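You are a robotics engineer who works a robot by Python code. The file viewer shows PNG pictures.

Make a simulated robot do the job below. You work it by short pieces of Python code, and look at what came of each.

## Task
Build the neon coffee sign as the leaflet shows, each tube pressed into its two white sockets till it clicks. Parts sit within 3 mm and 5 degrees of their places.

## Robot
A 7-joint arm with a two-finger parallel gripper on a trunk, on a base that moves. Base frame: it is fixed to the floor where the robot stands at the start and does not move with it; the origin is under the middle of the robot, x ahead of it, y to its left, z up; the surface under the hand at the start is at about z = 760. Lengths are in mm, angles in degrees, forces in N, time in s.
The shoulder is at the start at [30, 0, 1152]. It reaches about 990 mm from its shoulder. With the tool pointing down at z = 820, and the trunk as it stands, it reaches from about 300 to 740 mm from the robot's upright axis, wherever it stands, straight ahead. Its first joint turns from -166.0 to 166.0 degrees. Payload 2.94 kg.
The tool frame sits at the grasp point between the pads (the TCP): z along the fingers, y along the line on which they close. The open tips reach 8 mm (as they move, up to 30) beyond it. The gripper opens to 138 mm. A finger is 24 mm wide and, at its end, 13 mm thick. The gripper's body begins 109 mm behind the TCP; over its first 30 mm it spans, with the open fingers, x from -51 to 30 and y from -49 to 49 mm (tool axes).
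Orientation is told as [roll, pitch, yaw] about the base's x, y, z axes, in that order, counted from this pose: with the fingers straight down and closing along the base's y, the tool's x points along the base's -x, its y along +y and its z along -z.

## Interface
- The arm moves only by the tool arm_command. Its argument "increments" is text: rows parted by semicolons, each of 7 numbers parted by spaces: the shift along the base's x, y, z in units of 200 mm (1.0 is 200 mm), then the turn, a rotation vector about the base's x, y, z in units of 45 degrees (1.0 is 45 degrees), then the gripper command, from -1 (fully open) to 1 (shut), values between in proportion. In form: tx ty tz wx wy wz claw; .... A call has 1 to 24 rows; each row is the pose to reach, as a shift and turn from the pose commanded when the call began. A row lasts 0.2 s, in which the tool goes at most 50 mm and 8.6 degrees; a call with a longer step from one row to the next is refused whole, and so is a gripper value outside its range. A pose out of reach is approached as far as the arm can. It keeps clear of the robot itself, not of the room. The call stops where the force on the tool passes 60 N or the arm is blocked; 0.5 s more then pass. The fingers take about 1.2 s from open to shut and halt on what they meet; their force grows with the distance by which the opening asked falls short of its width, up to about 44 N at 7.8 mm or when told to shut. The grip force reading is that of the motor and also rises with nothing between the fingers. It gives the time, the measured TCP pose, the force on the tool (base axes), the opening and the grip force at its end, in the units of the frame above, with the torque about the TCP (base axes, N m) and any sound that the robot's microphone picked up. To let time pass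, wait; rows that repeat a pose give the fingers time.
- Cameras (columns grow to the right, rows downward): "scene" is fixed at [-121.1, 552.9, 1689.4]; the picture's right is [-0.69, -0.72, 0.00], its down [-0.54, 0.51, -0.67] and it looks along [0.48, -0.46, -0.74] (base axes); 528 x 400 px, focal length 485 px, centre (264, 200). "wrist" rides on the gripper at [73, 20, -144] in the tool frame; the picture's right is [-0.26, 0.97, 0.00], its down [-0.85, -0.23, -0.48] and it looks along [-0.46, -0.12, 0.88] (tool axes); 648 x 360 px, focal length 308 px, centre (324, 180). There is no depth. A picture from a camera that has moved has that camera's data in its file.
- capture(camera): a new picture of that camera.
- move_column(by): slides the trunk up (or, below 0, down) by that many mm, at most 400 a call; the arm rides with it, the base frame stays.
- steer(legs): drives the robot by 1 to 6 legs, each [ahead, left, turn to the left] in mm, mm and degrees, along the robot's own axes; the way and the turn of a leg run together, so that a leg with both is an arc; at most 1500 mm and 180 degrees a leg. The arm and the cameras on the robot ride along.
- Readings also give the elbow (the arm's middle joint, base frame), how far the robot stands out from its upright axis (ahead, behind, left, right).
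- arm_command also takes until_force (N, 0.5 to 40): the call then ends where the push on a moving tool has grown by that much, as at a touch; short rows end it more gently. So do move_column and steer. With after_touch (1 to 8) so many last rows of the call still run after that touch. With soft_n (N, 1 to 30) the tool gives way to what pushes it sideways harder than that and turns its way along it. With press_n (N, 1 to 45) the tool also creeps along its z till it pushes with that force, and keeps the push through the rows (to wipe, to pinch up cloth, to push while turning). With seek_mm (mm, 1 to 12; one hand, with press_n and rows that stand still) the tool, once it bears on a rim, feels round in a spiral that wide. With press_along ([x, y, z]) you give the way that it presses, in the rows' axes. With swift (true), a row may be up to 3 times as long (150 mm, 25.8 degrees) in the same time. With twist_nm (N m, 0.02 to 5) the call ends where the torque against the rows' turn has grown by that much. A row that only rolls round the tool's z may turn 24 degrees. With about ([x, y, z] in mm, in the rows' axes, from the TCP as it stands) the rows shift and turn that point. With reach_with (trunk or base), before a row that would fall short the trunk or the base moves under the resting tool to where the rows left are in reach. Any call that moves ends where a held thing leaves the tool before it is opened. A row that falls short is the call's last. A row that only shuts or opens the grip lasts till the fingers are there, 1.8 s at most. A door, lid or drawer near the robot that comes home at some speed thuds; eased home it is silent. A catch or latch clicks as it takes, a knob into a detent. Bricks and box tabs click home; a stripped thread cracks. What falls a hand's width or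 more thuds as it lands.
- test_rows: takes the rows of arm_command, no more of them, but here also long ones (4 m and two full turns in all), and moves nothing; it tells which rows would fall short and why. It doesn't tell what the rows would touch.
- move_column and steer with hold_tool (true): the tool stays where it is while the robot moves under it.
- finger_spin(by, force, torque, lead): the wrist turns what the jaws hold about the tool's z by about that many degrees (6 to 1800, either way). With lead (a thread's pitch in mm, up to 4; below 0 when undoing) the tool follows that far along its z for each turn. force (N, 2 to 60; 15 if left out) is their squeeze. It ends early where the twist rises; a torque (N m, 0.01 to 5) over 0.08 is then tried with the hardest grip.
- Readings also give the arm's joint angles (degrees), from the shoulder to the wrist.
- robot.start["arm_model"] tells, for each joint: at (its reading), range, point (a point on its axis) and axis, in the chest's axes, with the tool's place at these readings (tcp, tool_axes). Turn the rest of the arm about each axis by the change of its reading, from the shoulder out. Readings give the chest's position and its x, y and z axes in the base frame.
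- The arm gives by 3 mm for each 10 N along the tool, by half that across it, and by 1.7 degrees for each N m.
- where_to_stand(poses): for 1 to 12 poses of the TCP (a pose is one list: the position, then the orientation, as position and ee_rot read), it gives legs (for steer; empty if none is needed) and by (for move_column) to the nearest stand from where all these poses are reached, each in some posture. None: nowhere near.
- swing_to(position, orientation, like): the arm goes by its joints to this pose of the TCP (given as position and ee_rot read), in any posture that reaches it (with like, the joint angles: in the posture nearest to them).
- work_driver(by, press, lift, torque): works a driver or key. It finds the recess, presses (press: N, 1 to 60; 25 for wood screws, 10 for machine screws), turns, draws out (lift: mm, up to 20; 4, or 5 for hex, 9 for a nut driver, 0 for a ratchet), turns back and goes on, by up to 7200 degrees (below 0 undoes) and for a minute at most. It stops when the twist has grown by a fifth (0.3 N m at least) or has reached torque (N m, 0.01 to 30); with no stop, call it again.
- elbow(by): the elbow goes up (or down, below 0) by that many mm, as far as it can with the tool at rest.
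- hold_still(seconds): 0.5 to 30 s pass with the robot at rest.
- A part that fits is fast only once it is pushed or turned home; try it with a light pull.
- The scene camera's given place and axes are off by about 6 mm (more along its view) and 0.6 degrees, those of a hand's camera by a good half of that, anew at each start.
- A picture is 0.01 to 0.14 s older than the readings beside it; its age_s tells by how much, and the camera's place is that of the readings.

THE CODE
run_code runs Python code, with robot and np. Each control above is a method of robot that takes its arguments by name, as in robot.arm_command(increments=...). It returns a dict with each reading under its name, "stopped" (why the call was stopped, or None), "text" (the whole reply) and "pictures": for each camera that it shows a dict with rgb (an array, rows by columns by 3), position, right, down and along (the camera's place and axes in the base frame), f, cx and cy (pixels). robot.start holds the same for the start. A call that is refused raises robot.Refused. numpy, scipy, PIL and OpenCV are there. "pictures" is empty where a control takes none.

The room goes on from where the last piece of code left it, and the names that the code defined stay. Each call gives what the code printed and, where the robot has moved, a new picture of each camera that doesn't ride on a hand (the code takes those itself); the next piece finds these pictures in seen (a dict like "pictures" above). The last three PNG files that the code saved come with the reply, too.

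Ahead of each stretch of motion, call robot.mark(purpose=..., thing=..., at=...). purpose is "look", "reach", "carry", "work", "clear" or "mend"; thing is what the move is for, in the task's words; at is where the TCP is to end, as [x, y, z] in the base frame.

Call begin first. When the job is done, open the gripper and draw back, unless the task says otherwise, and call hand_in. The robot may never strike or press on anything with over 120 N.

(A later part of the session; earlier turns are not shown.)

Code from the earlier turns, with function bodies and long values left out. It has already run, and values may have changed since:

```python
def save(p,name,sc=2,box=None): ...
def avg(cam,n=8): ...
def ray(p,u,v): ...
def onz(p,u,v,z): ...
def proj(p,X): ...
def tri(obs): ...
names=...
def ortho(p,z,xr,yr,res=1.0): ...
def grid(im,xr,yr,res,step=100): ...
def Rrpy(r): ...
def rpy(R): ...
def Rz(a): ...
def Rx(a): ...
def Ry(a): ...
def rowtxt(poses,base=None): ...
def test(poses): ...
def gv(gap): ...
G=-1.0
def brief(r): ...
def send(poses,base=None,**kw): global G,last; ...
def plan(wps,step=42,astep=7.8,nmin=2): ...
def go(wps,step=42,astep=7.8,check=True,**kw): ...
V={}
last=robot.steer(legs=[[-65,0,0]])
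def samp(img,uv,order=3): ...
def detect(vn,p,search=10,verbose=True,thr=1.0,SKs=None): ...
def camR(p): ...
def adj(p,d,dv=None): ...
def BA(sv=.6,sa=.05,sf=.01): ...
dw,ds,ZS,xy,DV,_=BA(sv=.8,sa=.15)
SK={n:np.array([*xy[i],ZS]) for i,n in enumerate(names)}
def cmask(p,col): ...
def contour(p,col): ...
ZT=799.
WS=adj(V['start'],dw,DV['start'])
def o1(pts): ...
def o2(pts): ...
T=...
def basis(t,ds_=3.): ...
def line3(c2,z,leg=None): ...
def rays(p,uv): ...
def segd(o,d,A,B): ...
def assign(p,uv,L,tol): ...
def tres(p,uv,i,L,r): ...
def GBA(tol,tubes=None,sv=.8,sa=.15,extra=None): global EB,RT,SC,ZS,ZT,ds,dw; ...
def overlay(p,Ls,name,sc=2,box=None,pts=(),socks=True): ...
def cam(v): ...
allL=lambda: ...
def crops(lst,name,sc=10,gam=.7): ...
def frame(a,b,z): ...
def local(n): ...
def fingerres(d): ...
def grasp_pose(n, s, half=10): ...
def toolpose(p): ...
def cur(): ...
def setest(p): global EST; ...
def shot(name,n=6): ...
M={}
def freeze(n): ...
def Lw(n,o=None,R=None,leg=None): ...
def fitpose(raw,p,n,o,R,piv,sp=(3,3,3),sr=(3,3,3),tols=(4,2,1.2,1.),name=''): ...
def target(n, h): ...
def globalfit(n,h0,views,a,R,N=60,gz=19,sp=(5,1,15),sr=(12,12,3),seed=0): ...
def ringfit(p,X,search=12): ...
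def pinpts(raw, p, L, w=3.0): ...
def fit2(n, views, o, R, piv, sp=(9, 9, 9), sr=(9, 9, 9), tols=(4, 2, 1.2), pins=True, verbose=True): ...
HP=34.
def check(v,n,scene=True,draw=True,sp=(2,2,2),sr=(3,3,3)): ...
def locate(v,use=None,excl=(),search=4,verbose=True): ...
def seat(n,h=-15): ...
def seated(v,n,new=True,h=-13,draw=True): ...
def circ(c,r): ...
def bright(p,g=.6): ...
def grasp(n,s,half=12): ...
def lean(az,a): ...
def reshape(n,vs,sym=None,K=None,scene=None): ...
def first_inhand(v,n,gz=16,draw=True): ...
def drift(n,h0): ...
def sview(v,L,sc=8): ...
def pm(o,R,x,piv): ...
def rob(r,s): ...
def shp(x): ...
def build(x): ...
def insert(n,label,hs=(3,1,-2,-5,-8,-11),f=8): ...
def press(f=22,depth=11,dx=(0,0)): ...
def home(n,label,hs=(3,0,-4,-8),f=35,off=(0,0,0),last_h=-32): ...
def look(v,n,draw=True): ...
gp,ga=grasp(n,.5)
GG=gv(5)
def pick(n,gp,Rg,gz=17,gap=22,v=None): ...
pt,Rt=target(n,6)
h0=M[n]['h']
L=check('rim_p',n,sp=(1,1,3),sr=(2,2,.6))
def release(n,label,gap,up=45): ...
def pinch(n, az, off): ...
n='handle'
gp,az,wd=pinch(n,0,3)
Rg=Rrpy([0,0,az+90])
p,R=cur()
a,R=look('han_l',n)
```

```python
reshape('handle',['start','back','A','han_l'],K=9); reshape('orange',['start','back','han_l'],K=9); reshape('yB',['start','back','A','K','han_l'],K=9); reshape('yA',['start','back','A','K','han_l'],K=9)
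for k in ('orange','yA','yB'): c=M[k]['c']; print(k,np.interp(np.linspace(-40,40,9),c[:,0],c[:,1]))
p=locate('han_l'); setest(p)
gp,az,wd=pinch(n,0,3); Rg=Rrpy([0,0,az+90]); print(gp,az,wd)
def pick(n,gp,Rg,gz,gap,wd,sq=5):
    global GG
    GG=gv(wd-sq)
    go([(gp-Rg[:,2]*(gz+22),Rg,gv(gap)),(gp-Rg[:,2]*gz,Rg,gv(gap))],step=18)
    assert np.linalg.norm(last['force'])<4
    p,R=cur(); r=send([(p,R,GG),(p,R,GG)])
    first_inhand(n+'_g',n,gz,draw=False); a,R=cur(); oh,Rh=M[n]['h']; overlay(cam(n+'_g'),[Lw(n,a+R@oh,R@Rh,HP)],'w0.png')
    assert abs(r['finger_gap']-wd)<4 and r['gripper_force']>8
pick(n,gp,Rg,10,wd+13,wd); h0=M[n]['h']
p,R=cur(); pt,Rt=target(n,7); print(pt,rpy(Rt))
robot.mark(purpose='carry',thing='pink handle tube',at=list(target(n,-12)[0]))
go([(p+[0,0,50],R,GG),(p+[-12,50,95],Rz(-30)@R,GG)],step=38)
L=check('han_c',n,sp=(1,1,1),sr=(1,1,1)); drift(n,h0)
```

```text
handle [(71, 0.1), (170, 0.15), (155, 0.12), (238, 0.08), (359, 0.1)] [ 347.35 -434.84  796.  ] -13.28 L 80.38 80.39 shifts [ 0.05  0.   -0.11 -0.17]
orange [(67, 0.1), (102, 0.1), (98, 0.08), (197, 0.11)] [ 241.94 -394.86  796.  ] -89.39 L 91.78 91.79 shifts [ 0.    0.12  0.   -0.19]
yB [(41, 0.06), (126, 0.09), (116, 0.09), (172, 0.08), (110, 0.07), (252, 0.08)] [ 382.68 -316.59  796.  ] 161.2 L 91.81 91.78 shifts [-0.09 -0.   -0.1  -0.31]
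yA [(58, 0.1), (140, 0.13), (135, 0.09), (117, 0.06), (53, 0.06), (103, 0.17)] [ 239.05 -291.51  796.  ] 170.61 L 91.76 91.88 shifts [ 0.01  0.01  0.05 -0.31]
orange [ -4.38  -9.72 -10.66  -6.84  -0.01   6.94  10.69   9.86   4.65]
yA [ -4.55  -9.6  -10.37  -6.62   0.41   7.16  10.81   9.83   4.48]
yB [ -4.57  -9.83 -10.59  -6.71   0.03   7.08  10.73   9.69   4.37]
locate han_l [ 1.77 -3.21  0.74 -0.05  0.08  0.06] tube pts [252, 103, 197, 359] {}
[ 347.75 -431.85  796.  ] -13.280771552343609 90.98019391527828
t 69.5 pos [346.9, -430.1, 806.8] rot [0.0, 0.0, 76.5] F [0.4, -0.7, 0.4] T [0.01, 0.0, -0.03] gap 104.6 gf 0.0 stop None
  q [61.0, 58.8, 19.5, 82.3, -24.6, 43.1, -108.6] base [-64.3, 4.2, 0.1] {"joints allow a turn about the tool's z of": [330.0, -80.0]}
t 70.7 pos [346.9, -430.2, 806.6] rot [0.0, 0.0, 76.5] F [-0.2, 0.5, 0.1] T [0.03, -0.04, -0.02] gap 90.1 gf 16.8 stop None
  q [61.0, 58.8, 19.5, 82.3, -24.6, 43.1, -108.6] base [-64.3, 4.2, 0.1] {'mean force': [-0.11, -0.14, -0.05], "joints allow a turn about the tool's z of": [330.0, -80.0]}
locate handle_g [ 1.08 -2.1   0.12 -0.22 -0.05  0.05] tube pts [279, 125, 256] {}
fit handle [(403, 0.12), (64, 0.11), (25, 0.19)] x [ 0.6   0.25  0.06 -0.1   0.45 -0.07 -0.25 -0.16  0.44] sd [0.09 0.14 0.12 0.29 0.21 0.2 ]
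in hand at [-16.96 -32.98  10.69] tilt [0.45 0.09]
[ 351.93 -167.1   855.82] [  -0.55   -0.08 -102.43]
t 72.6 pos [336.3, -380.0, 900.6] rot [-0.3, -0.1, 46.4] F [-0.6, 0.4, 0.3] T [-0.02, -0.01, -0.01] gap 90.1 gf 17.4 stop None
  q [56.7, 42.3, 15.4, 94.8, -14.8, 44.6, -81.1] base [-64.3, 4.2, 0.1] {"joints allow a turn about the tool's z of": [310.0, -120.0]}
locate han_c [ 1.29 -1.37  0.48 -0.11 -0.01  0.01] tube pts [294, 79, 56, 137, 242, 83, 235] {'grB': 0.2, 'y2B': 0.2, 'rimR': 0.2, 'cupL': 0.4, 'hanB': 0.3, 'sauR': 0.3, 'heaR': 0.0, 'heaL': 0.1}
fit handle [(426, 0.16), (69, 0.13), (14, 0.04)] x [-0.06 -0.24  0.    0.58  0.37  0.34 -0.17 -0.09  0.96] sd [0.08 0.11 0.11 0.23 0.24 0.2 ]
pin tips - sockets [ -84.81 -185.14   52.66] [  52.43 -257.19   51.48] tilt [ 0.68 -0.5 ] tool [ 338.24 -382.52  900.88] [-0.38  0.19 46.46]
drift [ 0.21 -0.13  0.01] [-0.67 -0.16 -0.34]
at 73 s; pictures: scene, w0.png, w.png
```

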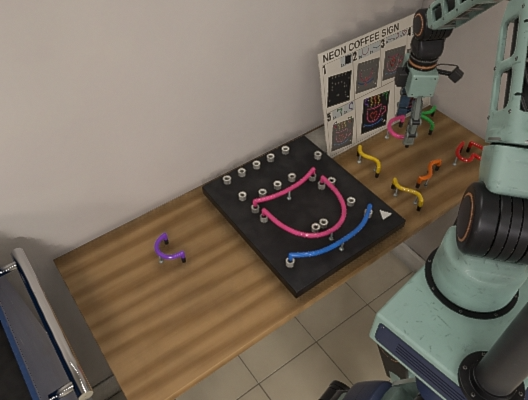

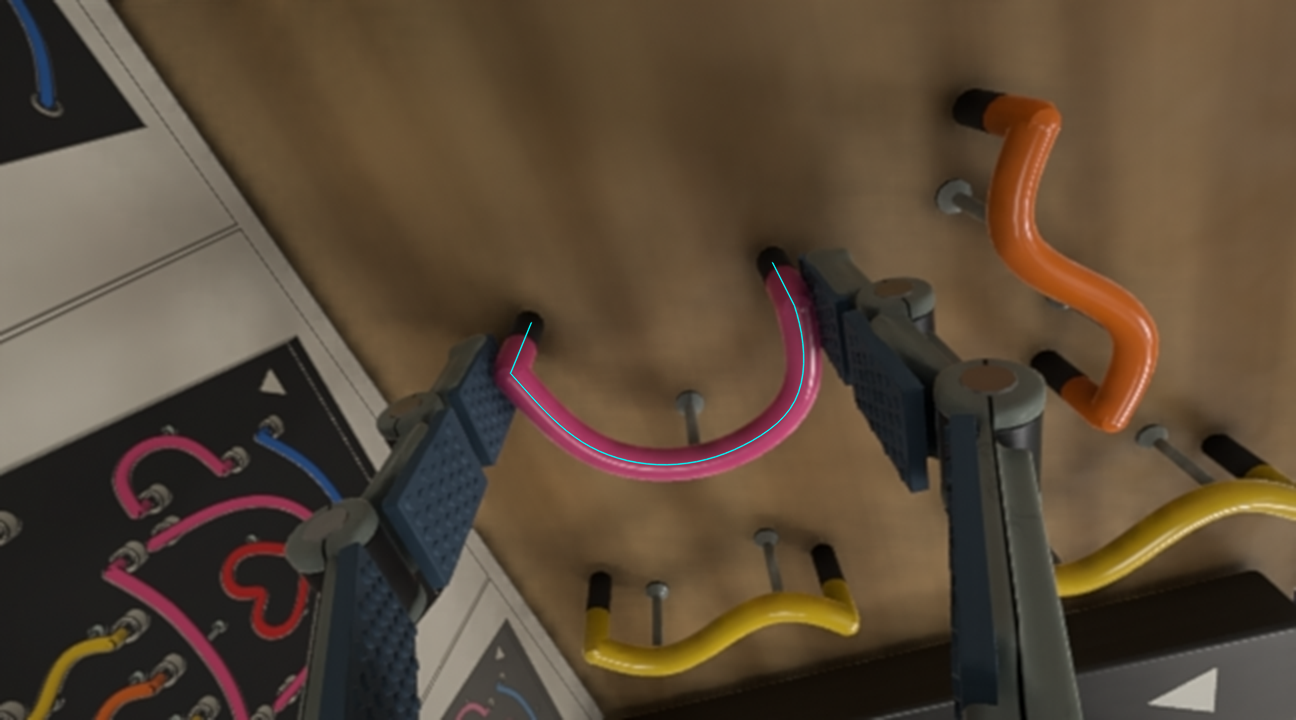

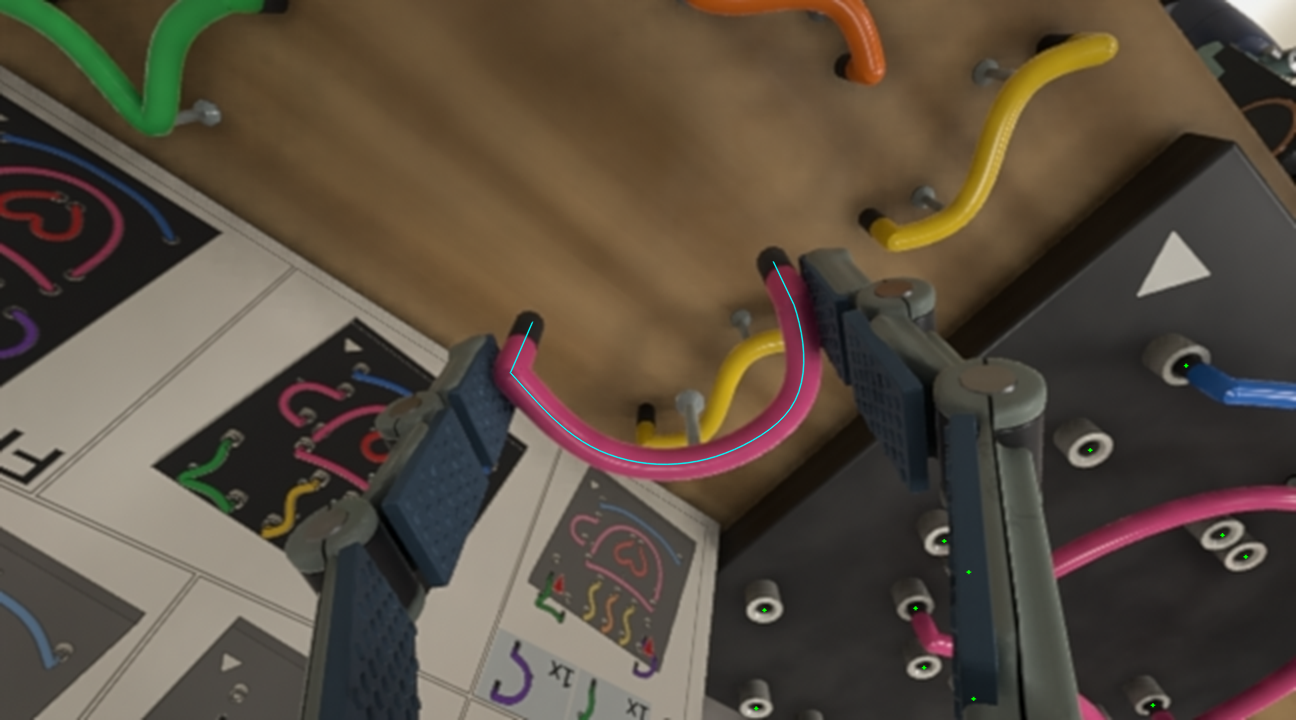

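```python
p,R=cur(); pt,Rt=target(n,7)
go([([335,-280,903],Rz(-75)@R,GG),(pt+[0,-12,36],Rt,GG),(pt,Rt,GG)],step=38)
L=check('han_h',n,sp=(.7,.7,.7),sr=(.6,.6,.6)); drift(n,h0); sview('han_h',L)
```

```text
t 77.4 pos [350.8, -165.0, 854.4] rot [-0.9, -0.2, -102.6] F [0.1, 0.6, 1.1] T [-0.01, 0.0, 0.02] gap 90.1 gf 16.4 stop None
  q [8.5, 37.0, -17.1, 118.0, 20.9, 28.8, 61.7] base [-64.3, 4.2, 0.1] {"joints allow a turn about the tool's z of": [150.0, -310.0]}
locate han_h [ 2.22 -1.84 -0.32  0.05  0.18 -0.06] tube pts [713, 201, 153, 204, 225, 70] {'grB': 0.0, 'hanB': 0.4}
fit handle [(422, 0.29), (63, 0.15), (24, 0.18)] x [-0.04 -0.14 -0.15  0.62  0.59 -0.37  0.07 -0.17  0.28] sd [0.07 0.15 0.12 0.31 0.27 0.17]
pin tips - sockets [0.1  0.79 4.81] [0.19 1.13 5.74] tilt [ 0.57 -0.46] tool [ 352.62 -166.53  854.21] [  -1.17   -0.08 -102.66]
drift [ 0.07 -0.12  0.13] [0.04 0.32 0.02]
at 77 s; pictures: scene, w.png, s.png
```

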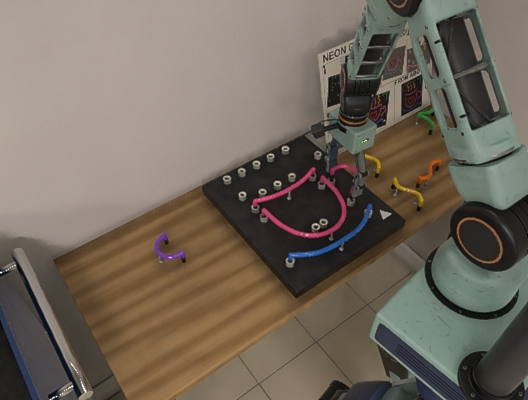

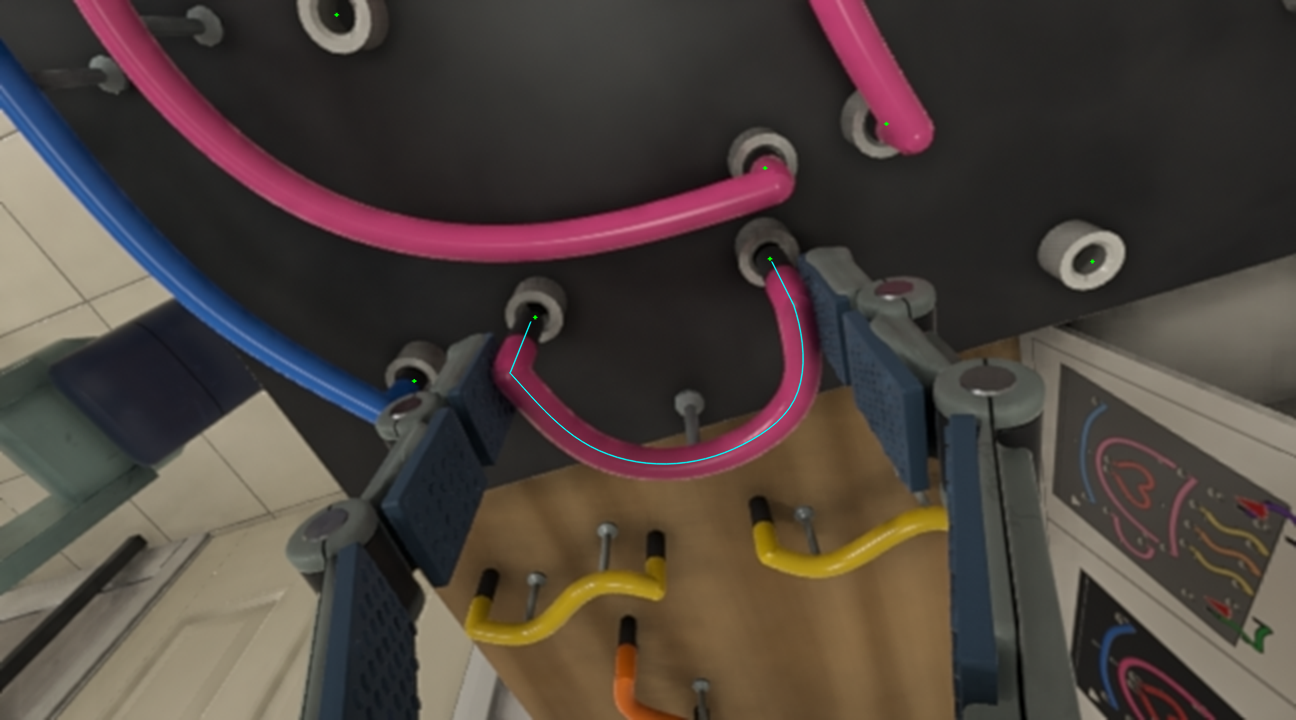

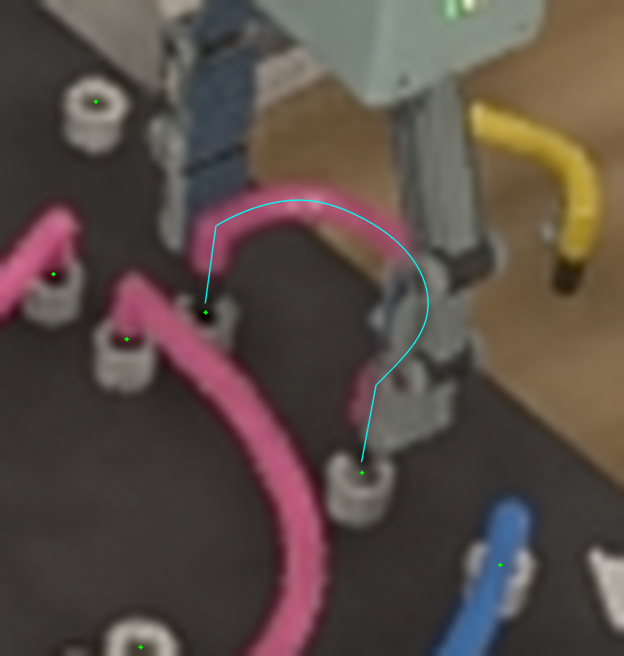

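```python
h0=M[n]['h']
r=home(n,'pink handle tube into its sockets',hs=(2,-1,-4,-8),f=28,last_h=-21)
L=check('han_p',n,sp=(1,1,3),sr=(2,2,.6)); drift(n,h0)
```

```text
t 79.5 pos [350.7, -166.3, 832.2] rot [-0.3, -0.3, -102.7] F [-1.1, 0.4, 10.9] T [0.06, 0.06, 0.01] gap 90.1 gf 18.4 stop None
  q [10.1, 39.8, -15.2, 118.0, 22.4, 25.2, 60.2] base [-64.3, 4.2, 0.1] {"joints allow a turn about the tool's z of": [150.0, -310.0], 'heard': 'snap'}
locate han_p [ 2.86 -2.06  1.47  0.03  0.2  -0.02] tube pts [798, 187, 162, 199, 230, 28] {'grB': 0.0}
fit handle [(437, 0.25), (56, 0.12), (16, 1.12)] x [ 0.06  0.05  3.04  0.52 -0.27 -0.19  0.13 -0.05  0.27] sd [0.07 0.15 0.13 0.35 0.25 0.21]
pin tips - sockets [ -0.29   0.09 -12.18] [ -0.14   0.71 -12.4 ] tilt [-0.33 -0.74] tool [ 351.53 -167.27  833.58] [  -0.5    -0.18 -102.67]
drift [ 0.06  0.03 -3.07] [-0.15  0.57  0.19]
at 80 s; pictures: scene, w.png
```

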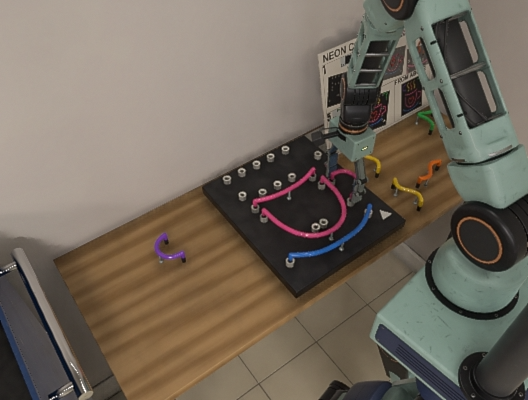

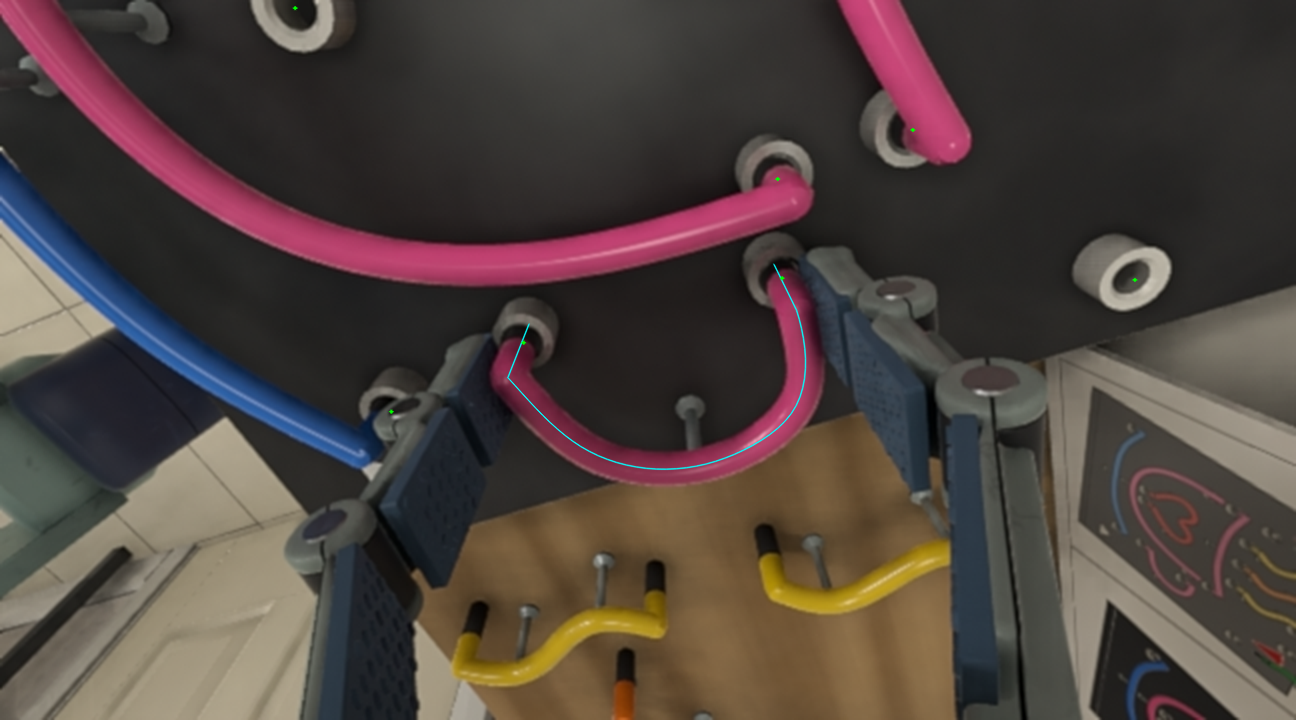

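```python
release('handle','pink handle tube',100)
n='heart'; gp,az,wd=pinch(n,90,0); print(gp,az,wd); print(M[n]['c'][::3].T); Rg=Rrpy([0,0,az-90])
robot.mark(purpose='reach',thing='red heart tube',at=list(gp+[0,0,10]))
go([([280,-360,895],Rrpy([0,0,-25]),gv(100)),(gp+[8,20,80],Rg,gv(wd+16)),(gp+[0,0,52],Rg,gv(wd+16))])
a,R=look('hea_l',n); print(R.T@(gp-a))
```

```text
t 81.2 pos [349.3, -166.8, 875.9] rot [-0.5, -0.4, -102.3] F [0.9, -0.1, 0.5] T [-0.01, 0.01, 0.03] gap 100.4 gf 0.0 stop None
  q [7.3, 33.8, -18.7, 118.6, 19.6, 30.8, 62.1] base [-64.3, 4.2, 0.1] {"joints allow a turn about the tool's z of": [150.0, -310.0]}
locate handle_s [ 1.89 -0.51  1.07  0.1   0.06 -0.05] tube pts [628, 273, 137, 210, 209, 128] {'grB': 0.0, 'hanT': 0.2}
fit handle [(374, 0.14), (74, 0.14)] x [-0.33 -0.15  0.45  0.24  0.09 -0.01  0.26 -0.1   0.  ] sd [0.07 0.14 0.18 0.4  0.31 0.13]
handle pin tips - sockets [ -0.39  -0.01 -12.65] [ -0.38  -0.   -12.45] tilt [ 0.09 -0.24]
[ 187.58 -523.35  796.  ] 141.0575536256606 23.472906276433093
[[-12.45 -17.83 -24.35 -30.99 -36.73 -40.56 -41.48 -38.79 -32.35 -23.28 -15.26  -9.68  -3.98   3.43  10.28  17.67  25.38  32.77  38.45  41.5   41.82
   39.52  35.1   29.13  22.2   14.88]
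 [ -0.     6.27  13.06  20.48  28.64  37.65  47.59  57.57  65.    67.92  65.99  60.18  53.06  52.09  60.64  66.5   68.06  64.87  58.56  50.64  42.11
   33.72  25.58  17.66   9.96   2.46]]
t 86.1 pos [187.3, -519.3, 844.9] rot [0.2, -0.2, 50.9] F [-0.6, 0.5, 0.0] T [-0.01, -0.02, 0.02] gap 39.3 gf 0.1 stop None
  q [78.3, 52.8, 16.9, 85.7, -19.2, 44.6, -104.7] base [-64.3, 4.2, 0.1] {"joints allow a turn about the tool's z of": [330.0, -90.0]}
locate hea_l [ 0.05 -1.61 -0.06 -0.08 -0.06 -0.05] tube pts [111, 114, 570, 276] {}
[ 1.15 -1.66 48.06]
at 86 s; pictures: scene, w.png
```

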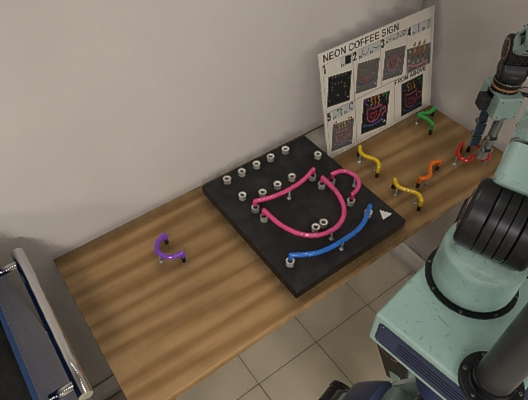

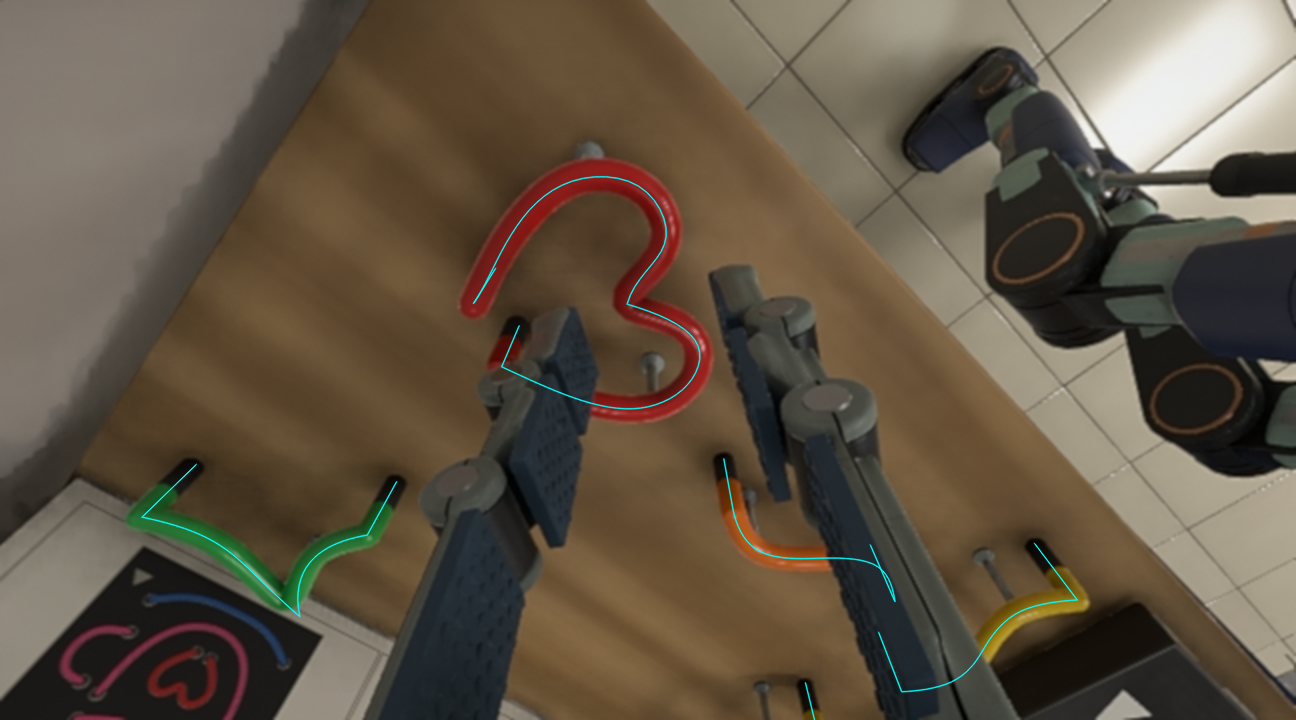

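```python
reshape('heart',['start','back','hea_l'],sym='m',K=19); reshape('green',['start','back','han_c','hea_l'],sym='m',K=11)
p=locate('hea_l'); setest(p); c=M[n]['c']
cf=np.c_[np.interp(np.arange(0,len(c)-1,.1),np.arange(len(c)),c[:,0]),np.interp(np.arange(0,len(c)-1,.1),np.arange(len(c)),c[:,1])]
dx=np.maximum(abs(cf[:,0])-12,0); k=dx<5; e=np.sqrt(25-dx[k]**2); lo,hi=(cf[k,1]-e).min(),(cf[k,1]+e).max(); wd=hi-lo
gp=M[n]['o']+M[n]['R']@[0,(lo+hi)/2,0]; az=np.degrees(np.arctan2(M[n]['R'][1,0],M[n]['R'][0,0])); Rg=Rrpy([0,0,az]); print(lo,hi,gp,az)
robot.mark(purpose='reach',thing='red heart tube',at=list(gp+[0,0,13]))
go([(gp+[0,0,40],Rg,gv(wd+16))],step=8)
a,R=look('hea_l2',n); print(R.T@(gp-a))
assert last['finger_gap']>wd+12
pick(n,gp,Rg,13,wd+16,wd,sq=6.5); h0=M[n]['h']; print(h0[0])
```

```text
heart [(100, 0.09), (320, 0.08), (291, 0.09), (567, 0.18)] [ 230.63 -558.18  796.  ] 50.77 L 24.06 23.98 shifts [ 0.08  0.12 -0.56 -0.42]
green [(57, 0.07), (140, 0.12), (131, 0.11), (250, 0.1), (241, 0.12)] [ 358.54 -590.88  796.  ] -59.48 L 89.42 89.19 shifts [ 0.01  0.02 -0.06 -0.3 ]
locate hea_l [ 0.05 -1.61  0.04 -0.08 -0.04 -0.04] tube pts [111, 114, 567, 242] {}
-4.999898038802903 69.26779535914824 [ 205.73 -537.86  796.  ] 50.77133208970526
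t 87.3 pos [203.8, -538.6, 837.9] rot [0.3, -0.2, 50.9] F [0.3, -0.5, -0.2] T [0.01, -0.02, -0.01] gap 90.9 gf 0.1 stop None
  q [76.5, 56.7, 16.9, 78.7, -19.1, 47.9, -104.7] base [-64.3, 4.2, 0.1] {"joints allow a turn about the tool's z of": [320.0, -90.0]}
locate hea_l2 [ 0.52 -0.58  0.48 -0.13 -0.   -0.12] tube pts [100, 183, 678, 90] {}
[-1.68  0.95 43.13]
t 88.4 pos [204.6, -535.8, 809.1] rot [-0.2, -0.1, 50.9] F [0.2, -0.5, -0.5] T [-0.03, -0.01, 0.01] gap 90.9 gf 0.2 stop None
  q [76.2, 59.2, 16.2, 79.1, -19.7, 44.3, -104.3] base [-64.3, 4.2, 0.1] {"joints allow a turn about the tool's z of": [320.0, -90.0]}
t 89.5 pos [204.6, -535.7, 809.0] rot [-0.2, -0.1, 50.9] F [0.8, -0.4, -0.5] T [-0.03, 0.03, 0.01] gap 73.9 gf 25.9 stop None
  q [76.2, 59.2, 16.2, 79.2, -19.7, 44.2, -104.3] base [-64.3, 4.2, 0.1] {'mean force': [-0.05, 0.04, -0.08], "joints allow a turn about the tool's z of": [320.0, -90.0]}
locate heart_g [ 0.6  -1.34 -0.09 -0.15 -0.01  0.11] tube pts [120, 152, 242] {}
fit heart [(742, 0.21), (76, 0.16), (22, 0.07)] x [ 0.08 -0.4   0.63 -0.12  0.45  0.31 -0.46 -0.18  0.52] sd [0.04 0.04 0.12 0.09 0.16 0.06]
in hand at [-0.28 16.88 12.6 ] tilt [0.45 0.13]
[  0.03 -31.96  13.07]
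at 90 s; pictures: scene, w.png, w0.png
```

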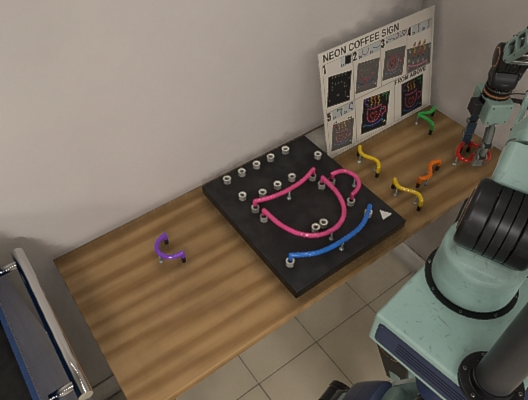

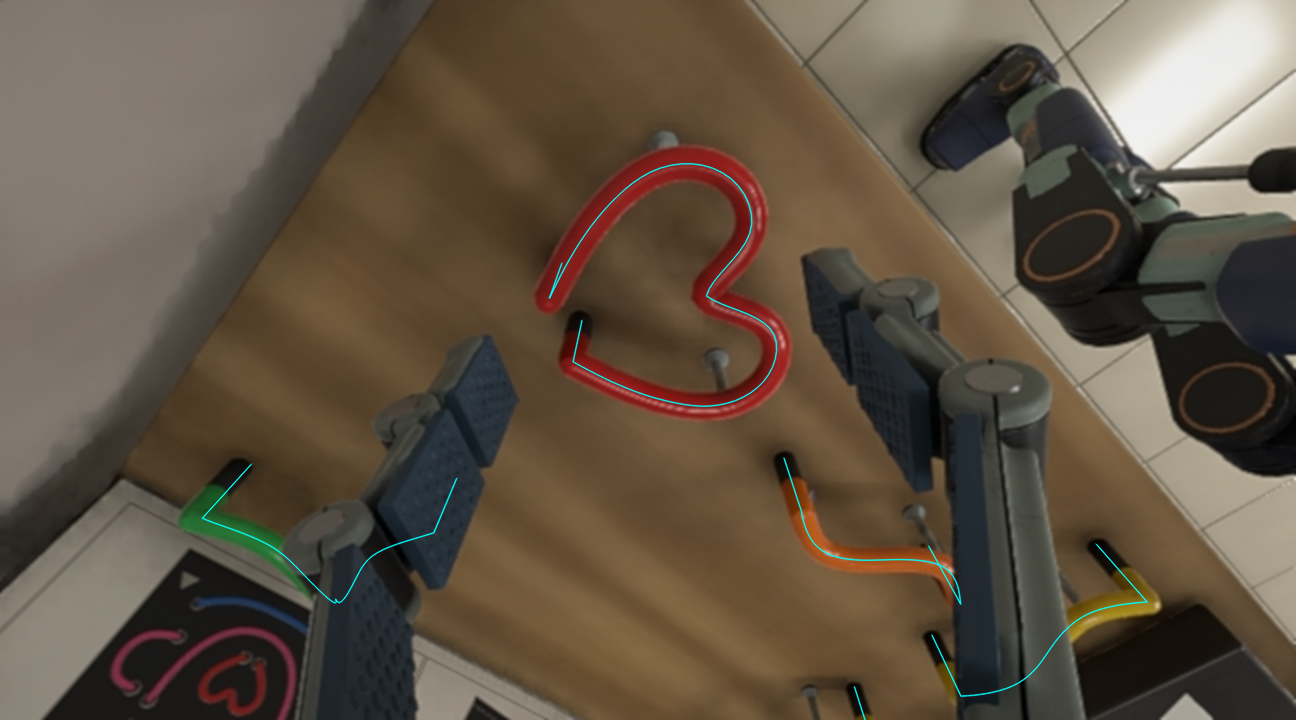

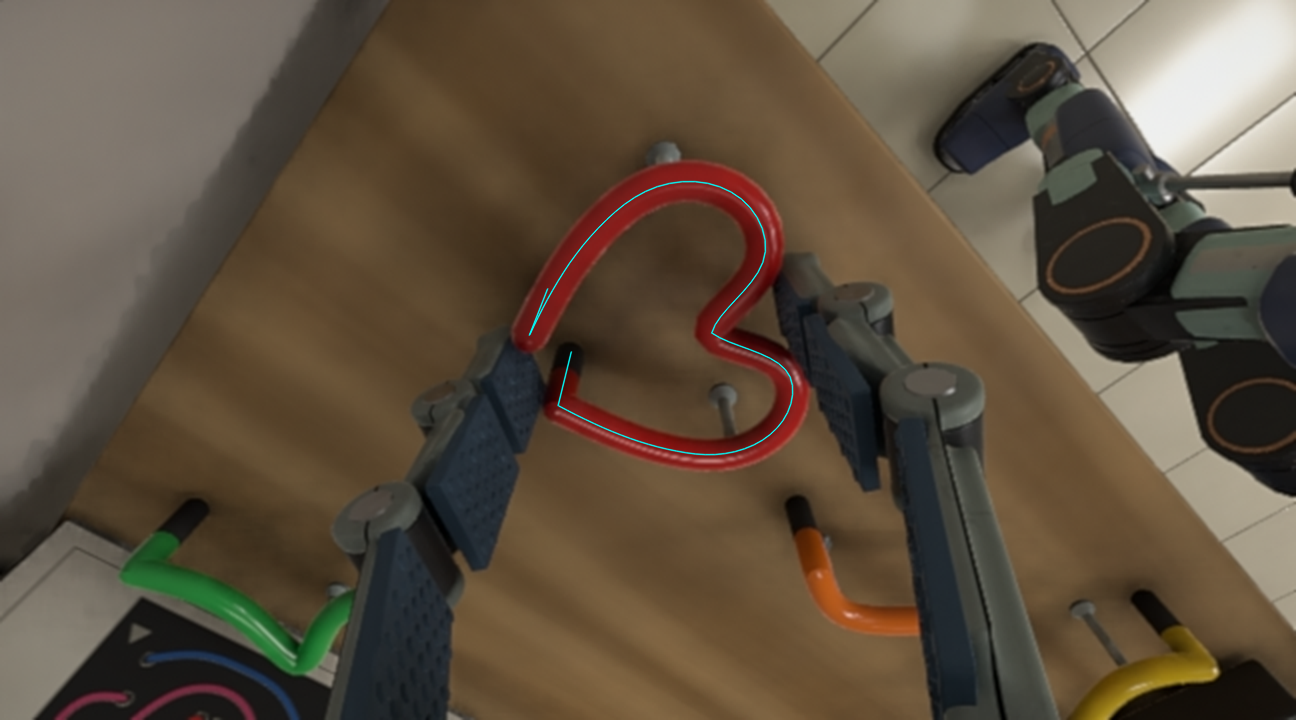

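```python
T['green'].update(cusp=3,cp=np.array([onz(cam('start'),*proj(WS,[480-.4*r,-230-.4*c,806]),ZT)[:2] for c,r in [(793,365),(818,325),(828,280),(828,228),(870,250),(925,267),(986,256)]])); basis(T['green'])
reshape('green',['start','back','han_c','hea_l','hea_l2','heart_g'])
p,R=cur(); pt,Rt=target(n,8); print(pt,rpy(Rt))
robot.mark(purpose='carry',thing='red heart tube',at=list(target(n,-12)[0]))
go([(p+[2,6,48],R,GG),([250,-420,902],Rz(-35)@R,GG),([325,-170,905],Rz(-115)@R,GG),(pt+[0,-4,38],Rt,GG)],step=40)
L=check('hea_c',n,sp=(1,1,1),sr=(1,1,1),draw=False); drift(n,h0)
assert np.linalg.norm(M[n]['h'][0]-h0[0])<2.5
go([(*target(n,6),GG)],step=18)
L=check('hea_h',n,sp=(.7,.7,.7),sr=(.6,.6,.6)); drift(n,h0); sview('hea_h',L)
```

```text
green [(58, 0.08), (133, 0.12), (124, 0.12), (235, 0.11), (275, 0.11), (119, 0.06), (237, 0.1)] [ 361.63 -593.14  796.  ] -60.63 L 89.27 89.19 shifts [-0.04 -0.33  0.09 -0.39]
[347.03 -46.71 859.23] [ -0.56  -0.37 -97.39]
t 94.3 pos [345.8, -47.1, 891.6] rot [-0.7, -0.6, -97.2] F [-0.1, 0.5, -0.2] T [0.01, -0.01, 0.0] gap 73.8 gf 25.5 stop None
  q [-7.6, 28.0, -16.5, 125.3, 14.7, 29.1, 77.2] base [-64.3, 4.2, 0.1] {"joints allow a turn about the tool's z of": [140.0, -320.0]}
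locate hea_c [ 2.53 -0.92 -0.64 -0.07  0.14  0.16] tube pts [462, 426, 353, 114, 163, 271] {'y2T': 0.2, 'grT': 0.1, 'grB': 0.2, 'orB': 0.0, 'y2B': 0.1}
fit heart [(770, 0.23), (136, 0.19), (18, 0.37)] x [-0.2  -0.19 -0.93 -0.65 -0.08 -0.15  0.05  0.02 -0.59] sd [0.03 0.04 0.11 0.12 0.14 0.07]
pin tips - sockets [-0.39 -3.95 39.9 ] [-0.32 -4.04 40.25] tilt [0.22 0.79] tool [347.09 -49.91 892.17] [ -0.84  -0.55 -97.05]
drift [-0.12 -0.16  1.02] [-0.16 -0.63  0.16]
t 95.4 pos [344.4, -44.2, 861.3] rot [-0.2, 0.3, -97.7] F [0.1, -0.2, 0.0] T [-0.04, 0.03, 0.01] gap 73.3 gf 25.3 stop None
  q [-4.6, 32.2, -13.1, 125.8, 18.1, 24.0, 74.5] base [-64.3, 4.2, 0.1] {"joints allow a turn about the tool's z of": [140.0, -320.0]}
locate hea_h [ 1.29 -2.49  0.71  0.06  0.16  0.01] tube pts [754, 364, 407, 91, 41, 322] {'grB': 0.1, 'orB': 0.1, 'y2B': 0.1, 'sauR': 0.2, 'heaR': 0.2}
fit heart [(769, 0.18), (139, 0.14), (8, 0.1)] x [ 0.03  0.05  0.29  0.06  0.29 -0.01  0.1   0.    0.17] sd [0.03 0.04 0.11 0.1  0.12 0.06]
pin tips - sockets [-0.51  0.7   8.92] [-0.72  0.64  8.83] tilt [-0.14 -0.21] tool [346.39 -46.48 860.82] [ -0.31   0.47 -97.69]
drift [-0.06 -0.15  0.57] [ 0.13 -0.61  0.17]
at 95 s; pictures: scene, w.png, s.png
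```

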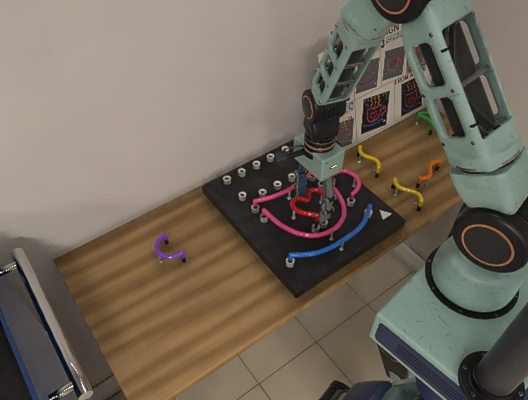

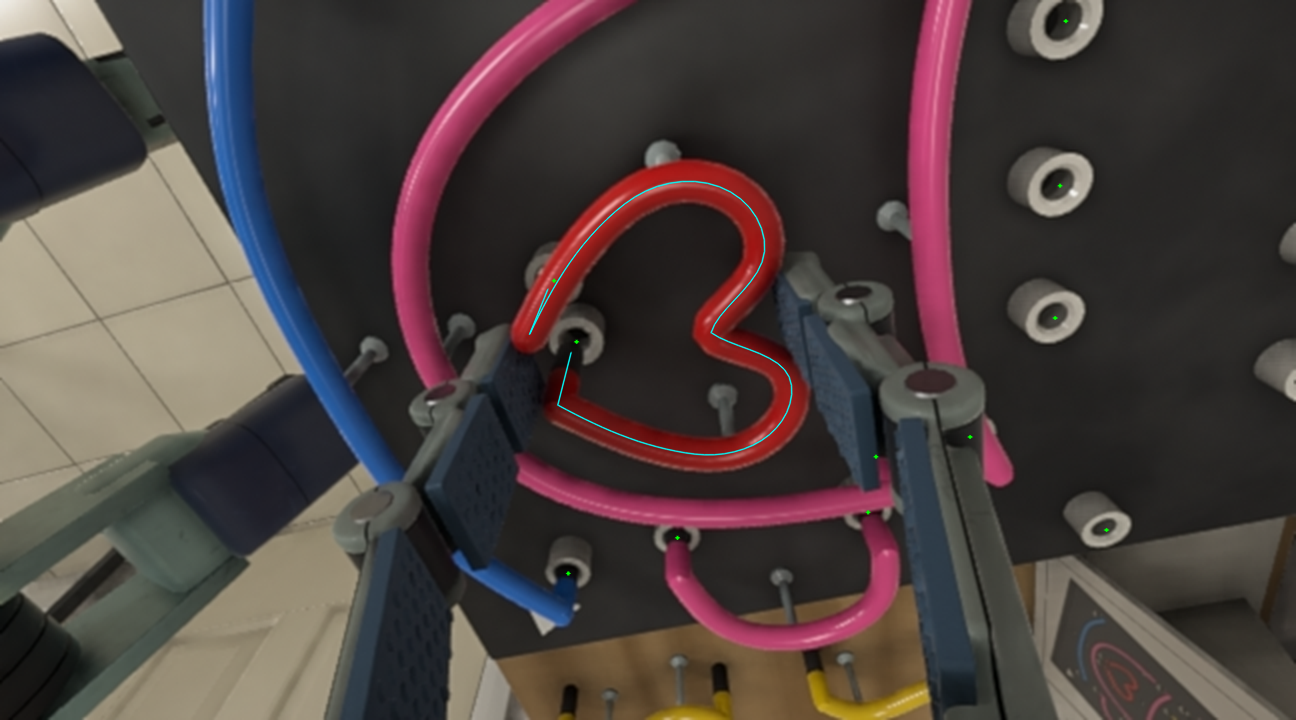

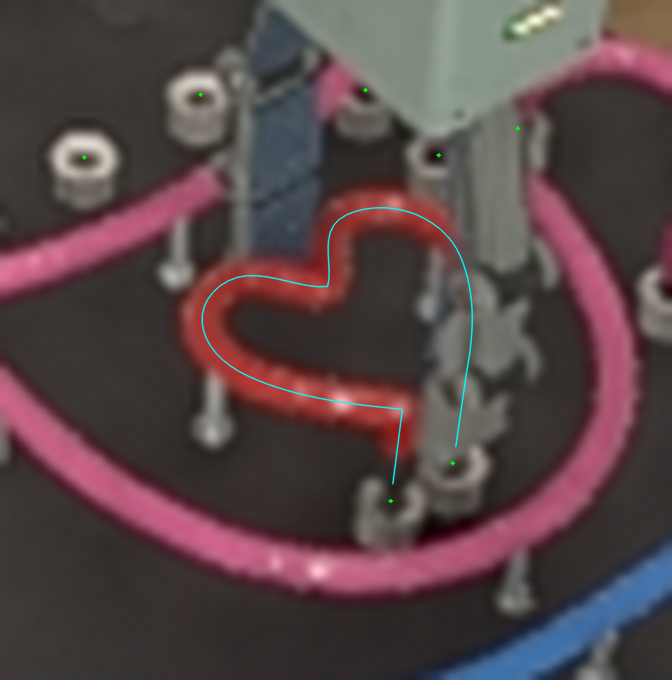

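```python
def boardshift(raw):
    p=adj(raw,ds); p.pop('_g',None); out={}
    for k in names:
        r=ringfit(p,SK[k],2)
        if r is not None and r[3]<.6: out[k]=(onz(p,*r[0],ZS)-SK[k])[:2].round(1).tolist()
    print('board',out)
boardshift(V['hea_h']['scene'])
h0=M[n]['h']
r=home(n,'red heart tube into its sockets',hs=(4,0,-4,-8),f=28,last_h=-24)
L=check('hea_p',n,sp=(1,1,3),sr=(2,2,.6)); drift(n,h0)
```

```text
board {'purT': [0.3, -0.1], 'y1T': [0.2, 0.1], 'orT': [-0.1, -0.1], 'y2T': [-0.1, 0.7], 'grT': [0.2, -0.3], 'purB': [0.0, -0.0], 'y1B': [0.0, -0.1], 'orB': [0.1, 0.1], 'hanB': [0.0, 0.4], 'sauL': [0.0, -0.2]}
t 97.9 pos [346.0, -46.3, 837.9] rot [-0.7, -0.2, -97.2] F [-3.7, -0.9, 21.2] T [-0.04, 0.39, 0.06] gap 73.3 gf 26.4 stop None
  q [-3.9, 36.2, -12.0, 124.4, 18.9, 21.9, 73.6] base [-64.3, 4.2, 0.1] {"joints allow a turn about the tool's z of": [140.0, -320.0], 'heard': 'snap'}
locate hea_p [ 2.05 -1.69 -0.25  0.19  0.06 -0.  ] tube pts [840, 310, 481, 355] {'grB': 0.2, 'orB': 0.0, 'y2B': 0.0, 'sauR': 0.3}
fit heart [(777, 0.14), (141, 0.14), (14, 0.56)] x [ 0.01  0.13  1.55 -0.12 -0.62 -0.06  0.14  0.05  1.9 ] sd [0.03 0.04 0.1  0.11 0.12 0.07]
pin tips - sockets [  0.27   0.1  -12.63] [  0.25   0.02 -12.52] tilt [-0.11  0.27] tool [347.45 -46.58 837.83] [ -0.91   0.03 -97.16]
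drift [ 0.16 -0.02 -1.2 ] [-0.63 -0.04  0.06]
at 98 s; pictures: scene, w.png
```

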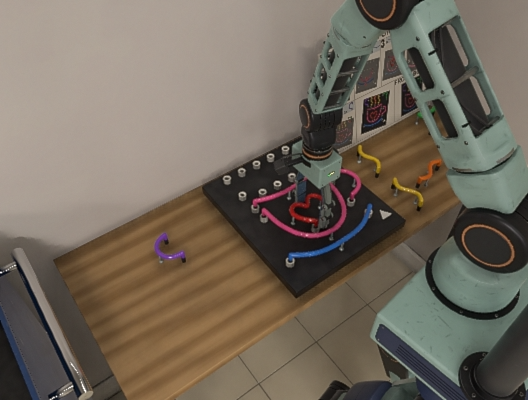

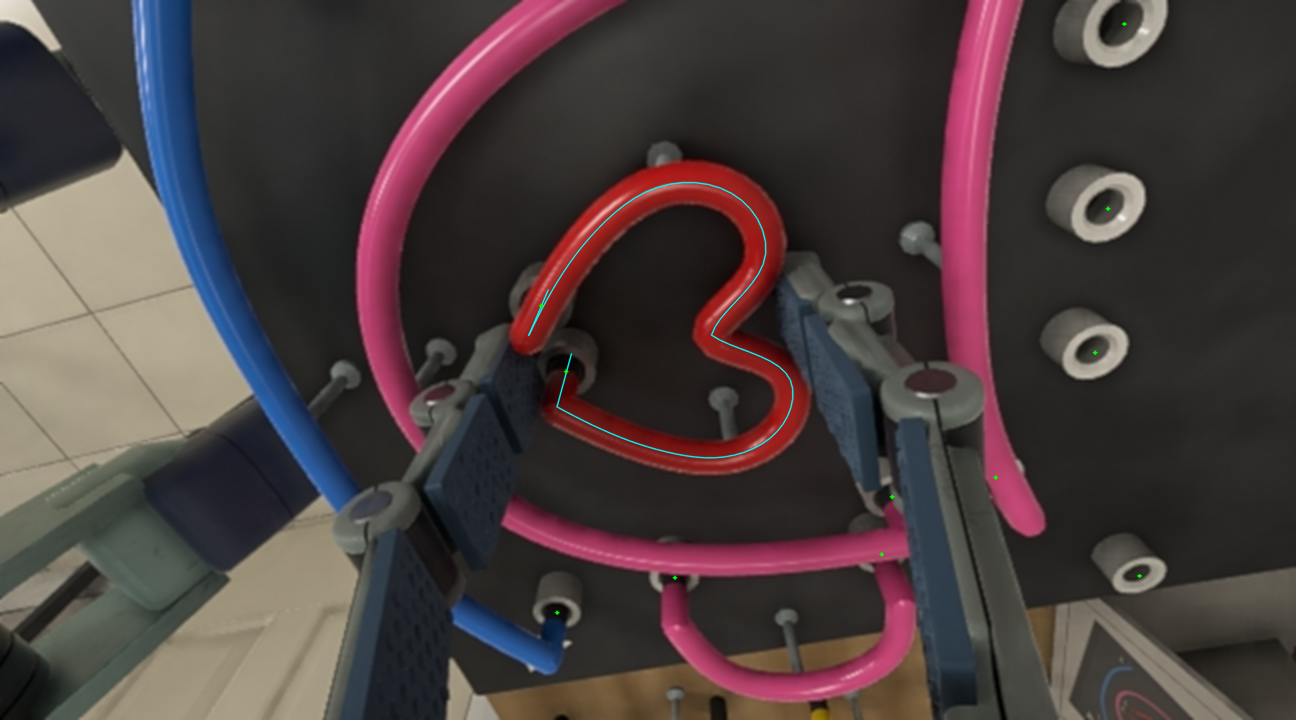

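```python
release('heart','red heart tube',83)
n='orange'; T[n]['s']=('orB','orT'); gp,ga=grasp(n,.5); Rg=Rrpy([0,0,ga]); print(gp,ga)
assert -70<ga<-40
robot.mark(purpose='reach',thing='orange steam tube',at=list(gp+[0,0,16]))
go([([305,-200,890],Rrpy([0,0,-78]),gv(55)),(gp+[8,35,78],Rg,gv(24)),(gp+[0,0,52],Rg,gv(24))])
a,R=look('or_l',n); print(R.T@(gp-a))
```

```text
t 99.6 pos [346.9, -44.0, 880.0] rot [-0.2, 0.0, -97.2] F [-0.3, -0.4, 0.0] T [0.0, 0.0, -0.02] gap 82.7 gf 0.0 stop None
  q [-6.9, 29.7, -15.3, 125.6, 16.8, 26.7, 75.6] base [-64.3, 4.2, 0.1] {"joints allow a turn about the tool's z of": [140.0, -320.0]}
locate heart_s [ 1.8  -2.04  1.08  0.11  0.05  0.01] tube pts [738, 414, 308, 138, 140, 301] {'grT': 0.1, 'grB': 0.3, 'y1B': 0.1, 'orB': 0.0, 'y2B': 0.1, 'hanB': 0.3}
fit heart [(670, 0.13), (146, 0.1)] x [ 0.28  0.21  0.53 -0.24 -0.1   0.01  0.17  0.04  0.  ] sd [0.03 0.05 0.13 0.12 0.16 0.06]
heart pin tips - sockets [  0.35   0.1  -12.52] [  0.34   0.02 -12.42] tilt [-0.1   0.24]
[ 241.99 -394.91  796.  ] -54.761002172832214
t 102.1 pos [241.3, -392.2, 847.8] rot [-0.2, 0.1, -54.9] F [-0.7, 0.1, 0.7] T [-0.02, 0.0, 0.04] gap 23.7 gf 0.0 stop None
  q [52.3, 42.0, -3.3, 105.9, 3.9, 32.3, -3.1] base [-64.3, 4.2, 0.1] {"joints allow a turn about the tool's z of": [220.0, -220.0]}
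locate or_l [ 1.75 -2.03  0.98  0.17  0.11  0.03] tube pts [358, 47, 256, 120] {}
[ 0.02 -0.45 52.1 ]
at 102 s; pictures: scene, w.png
```

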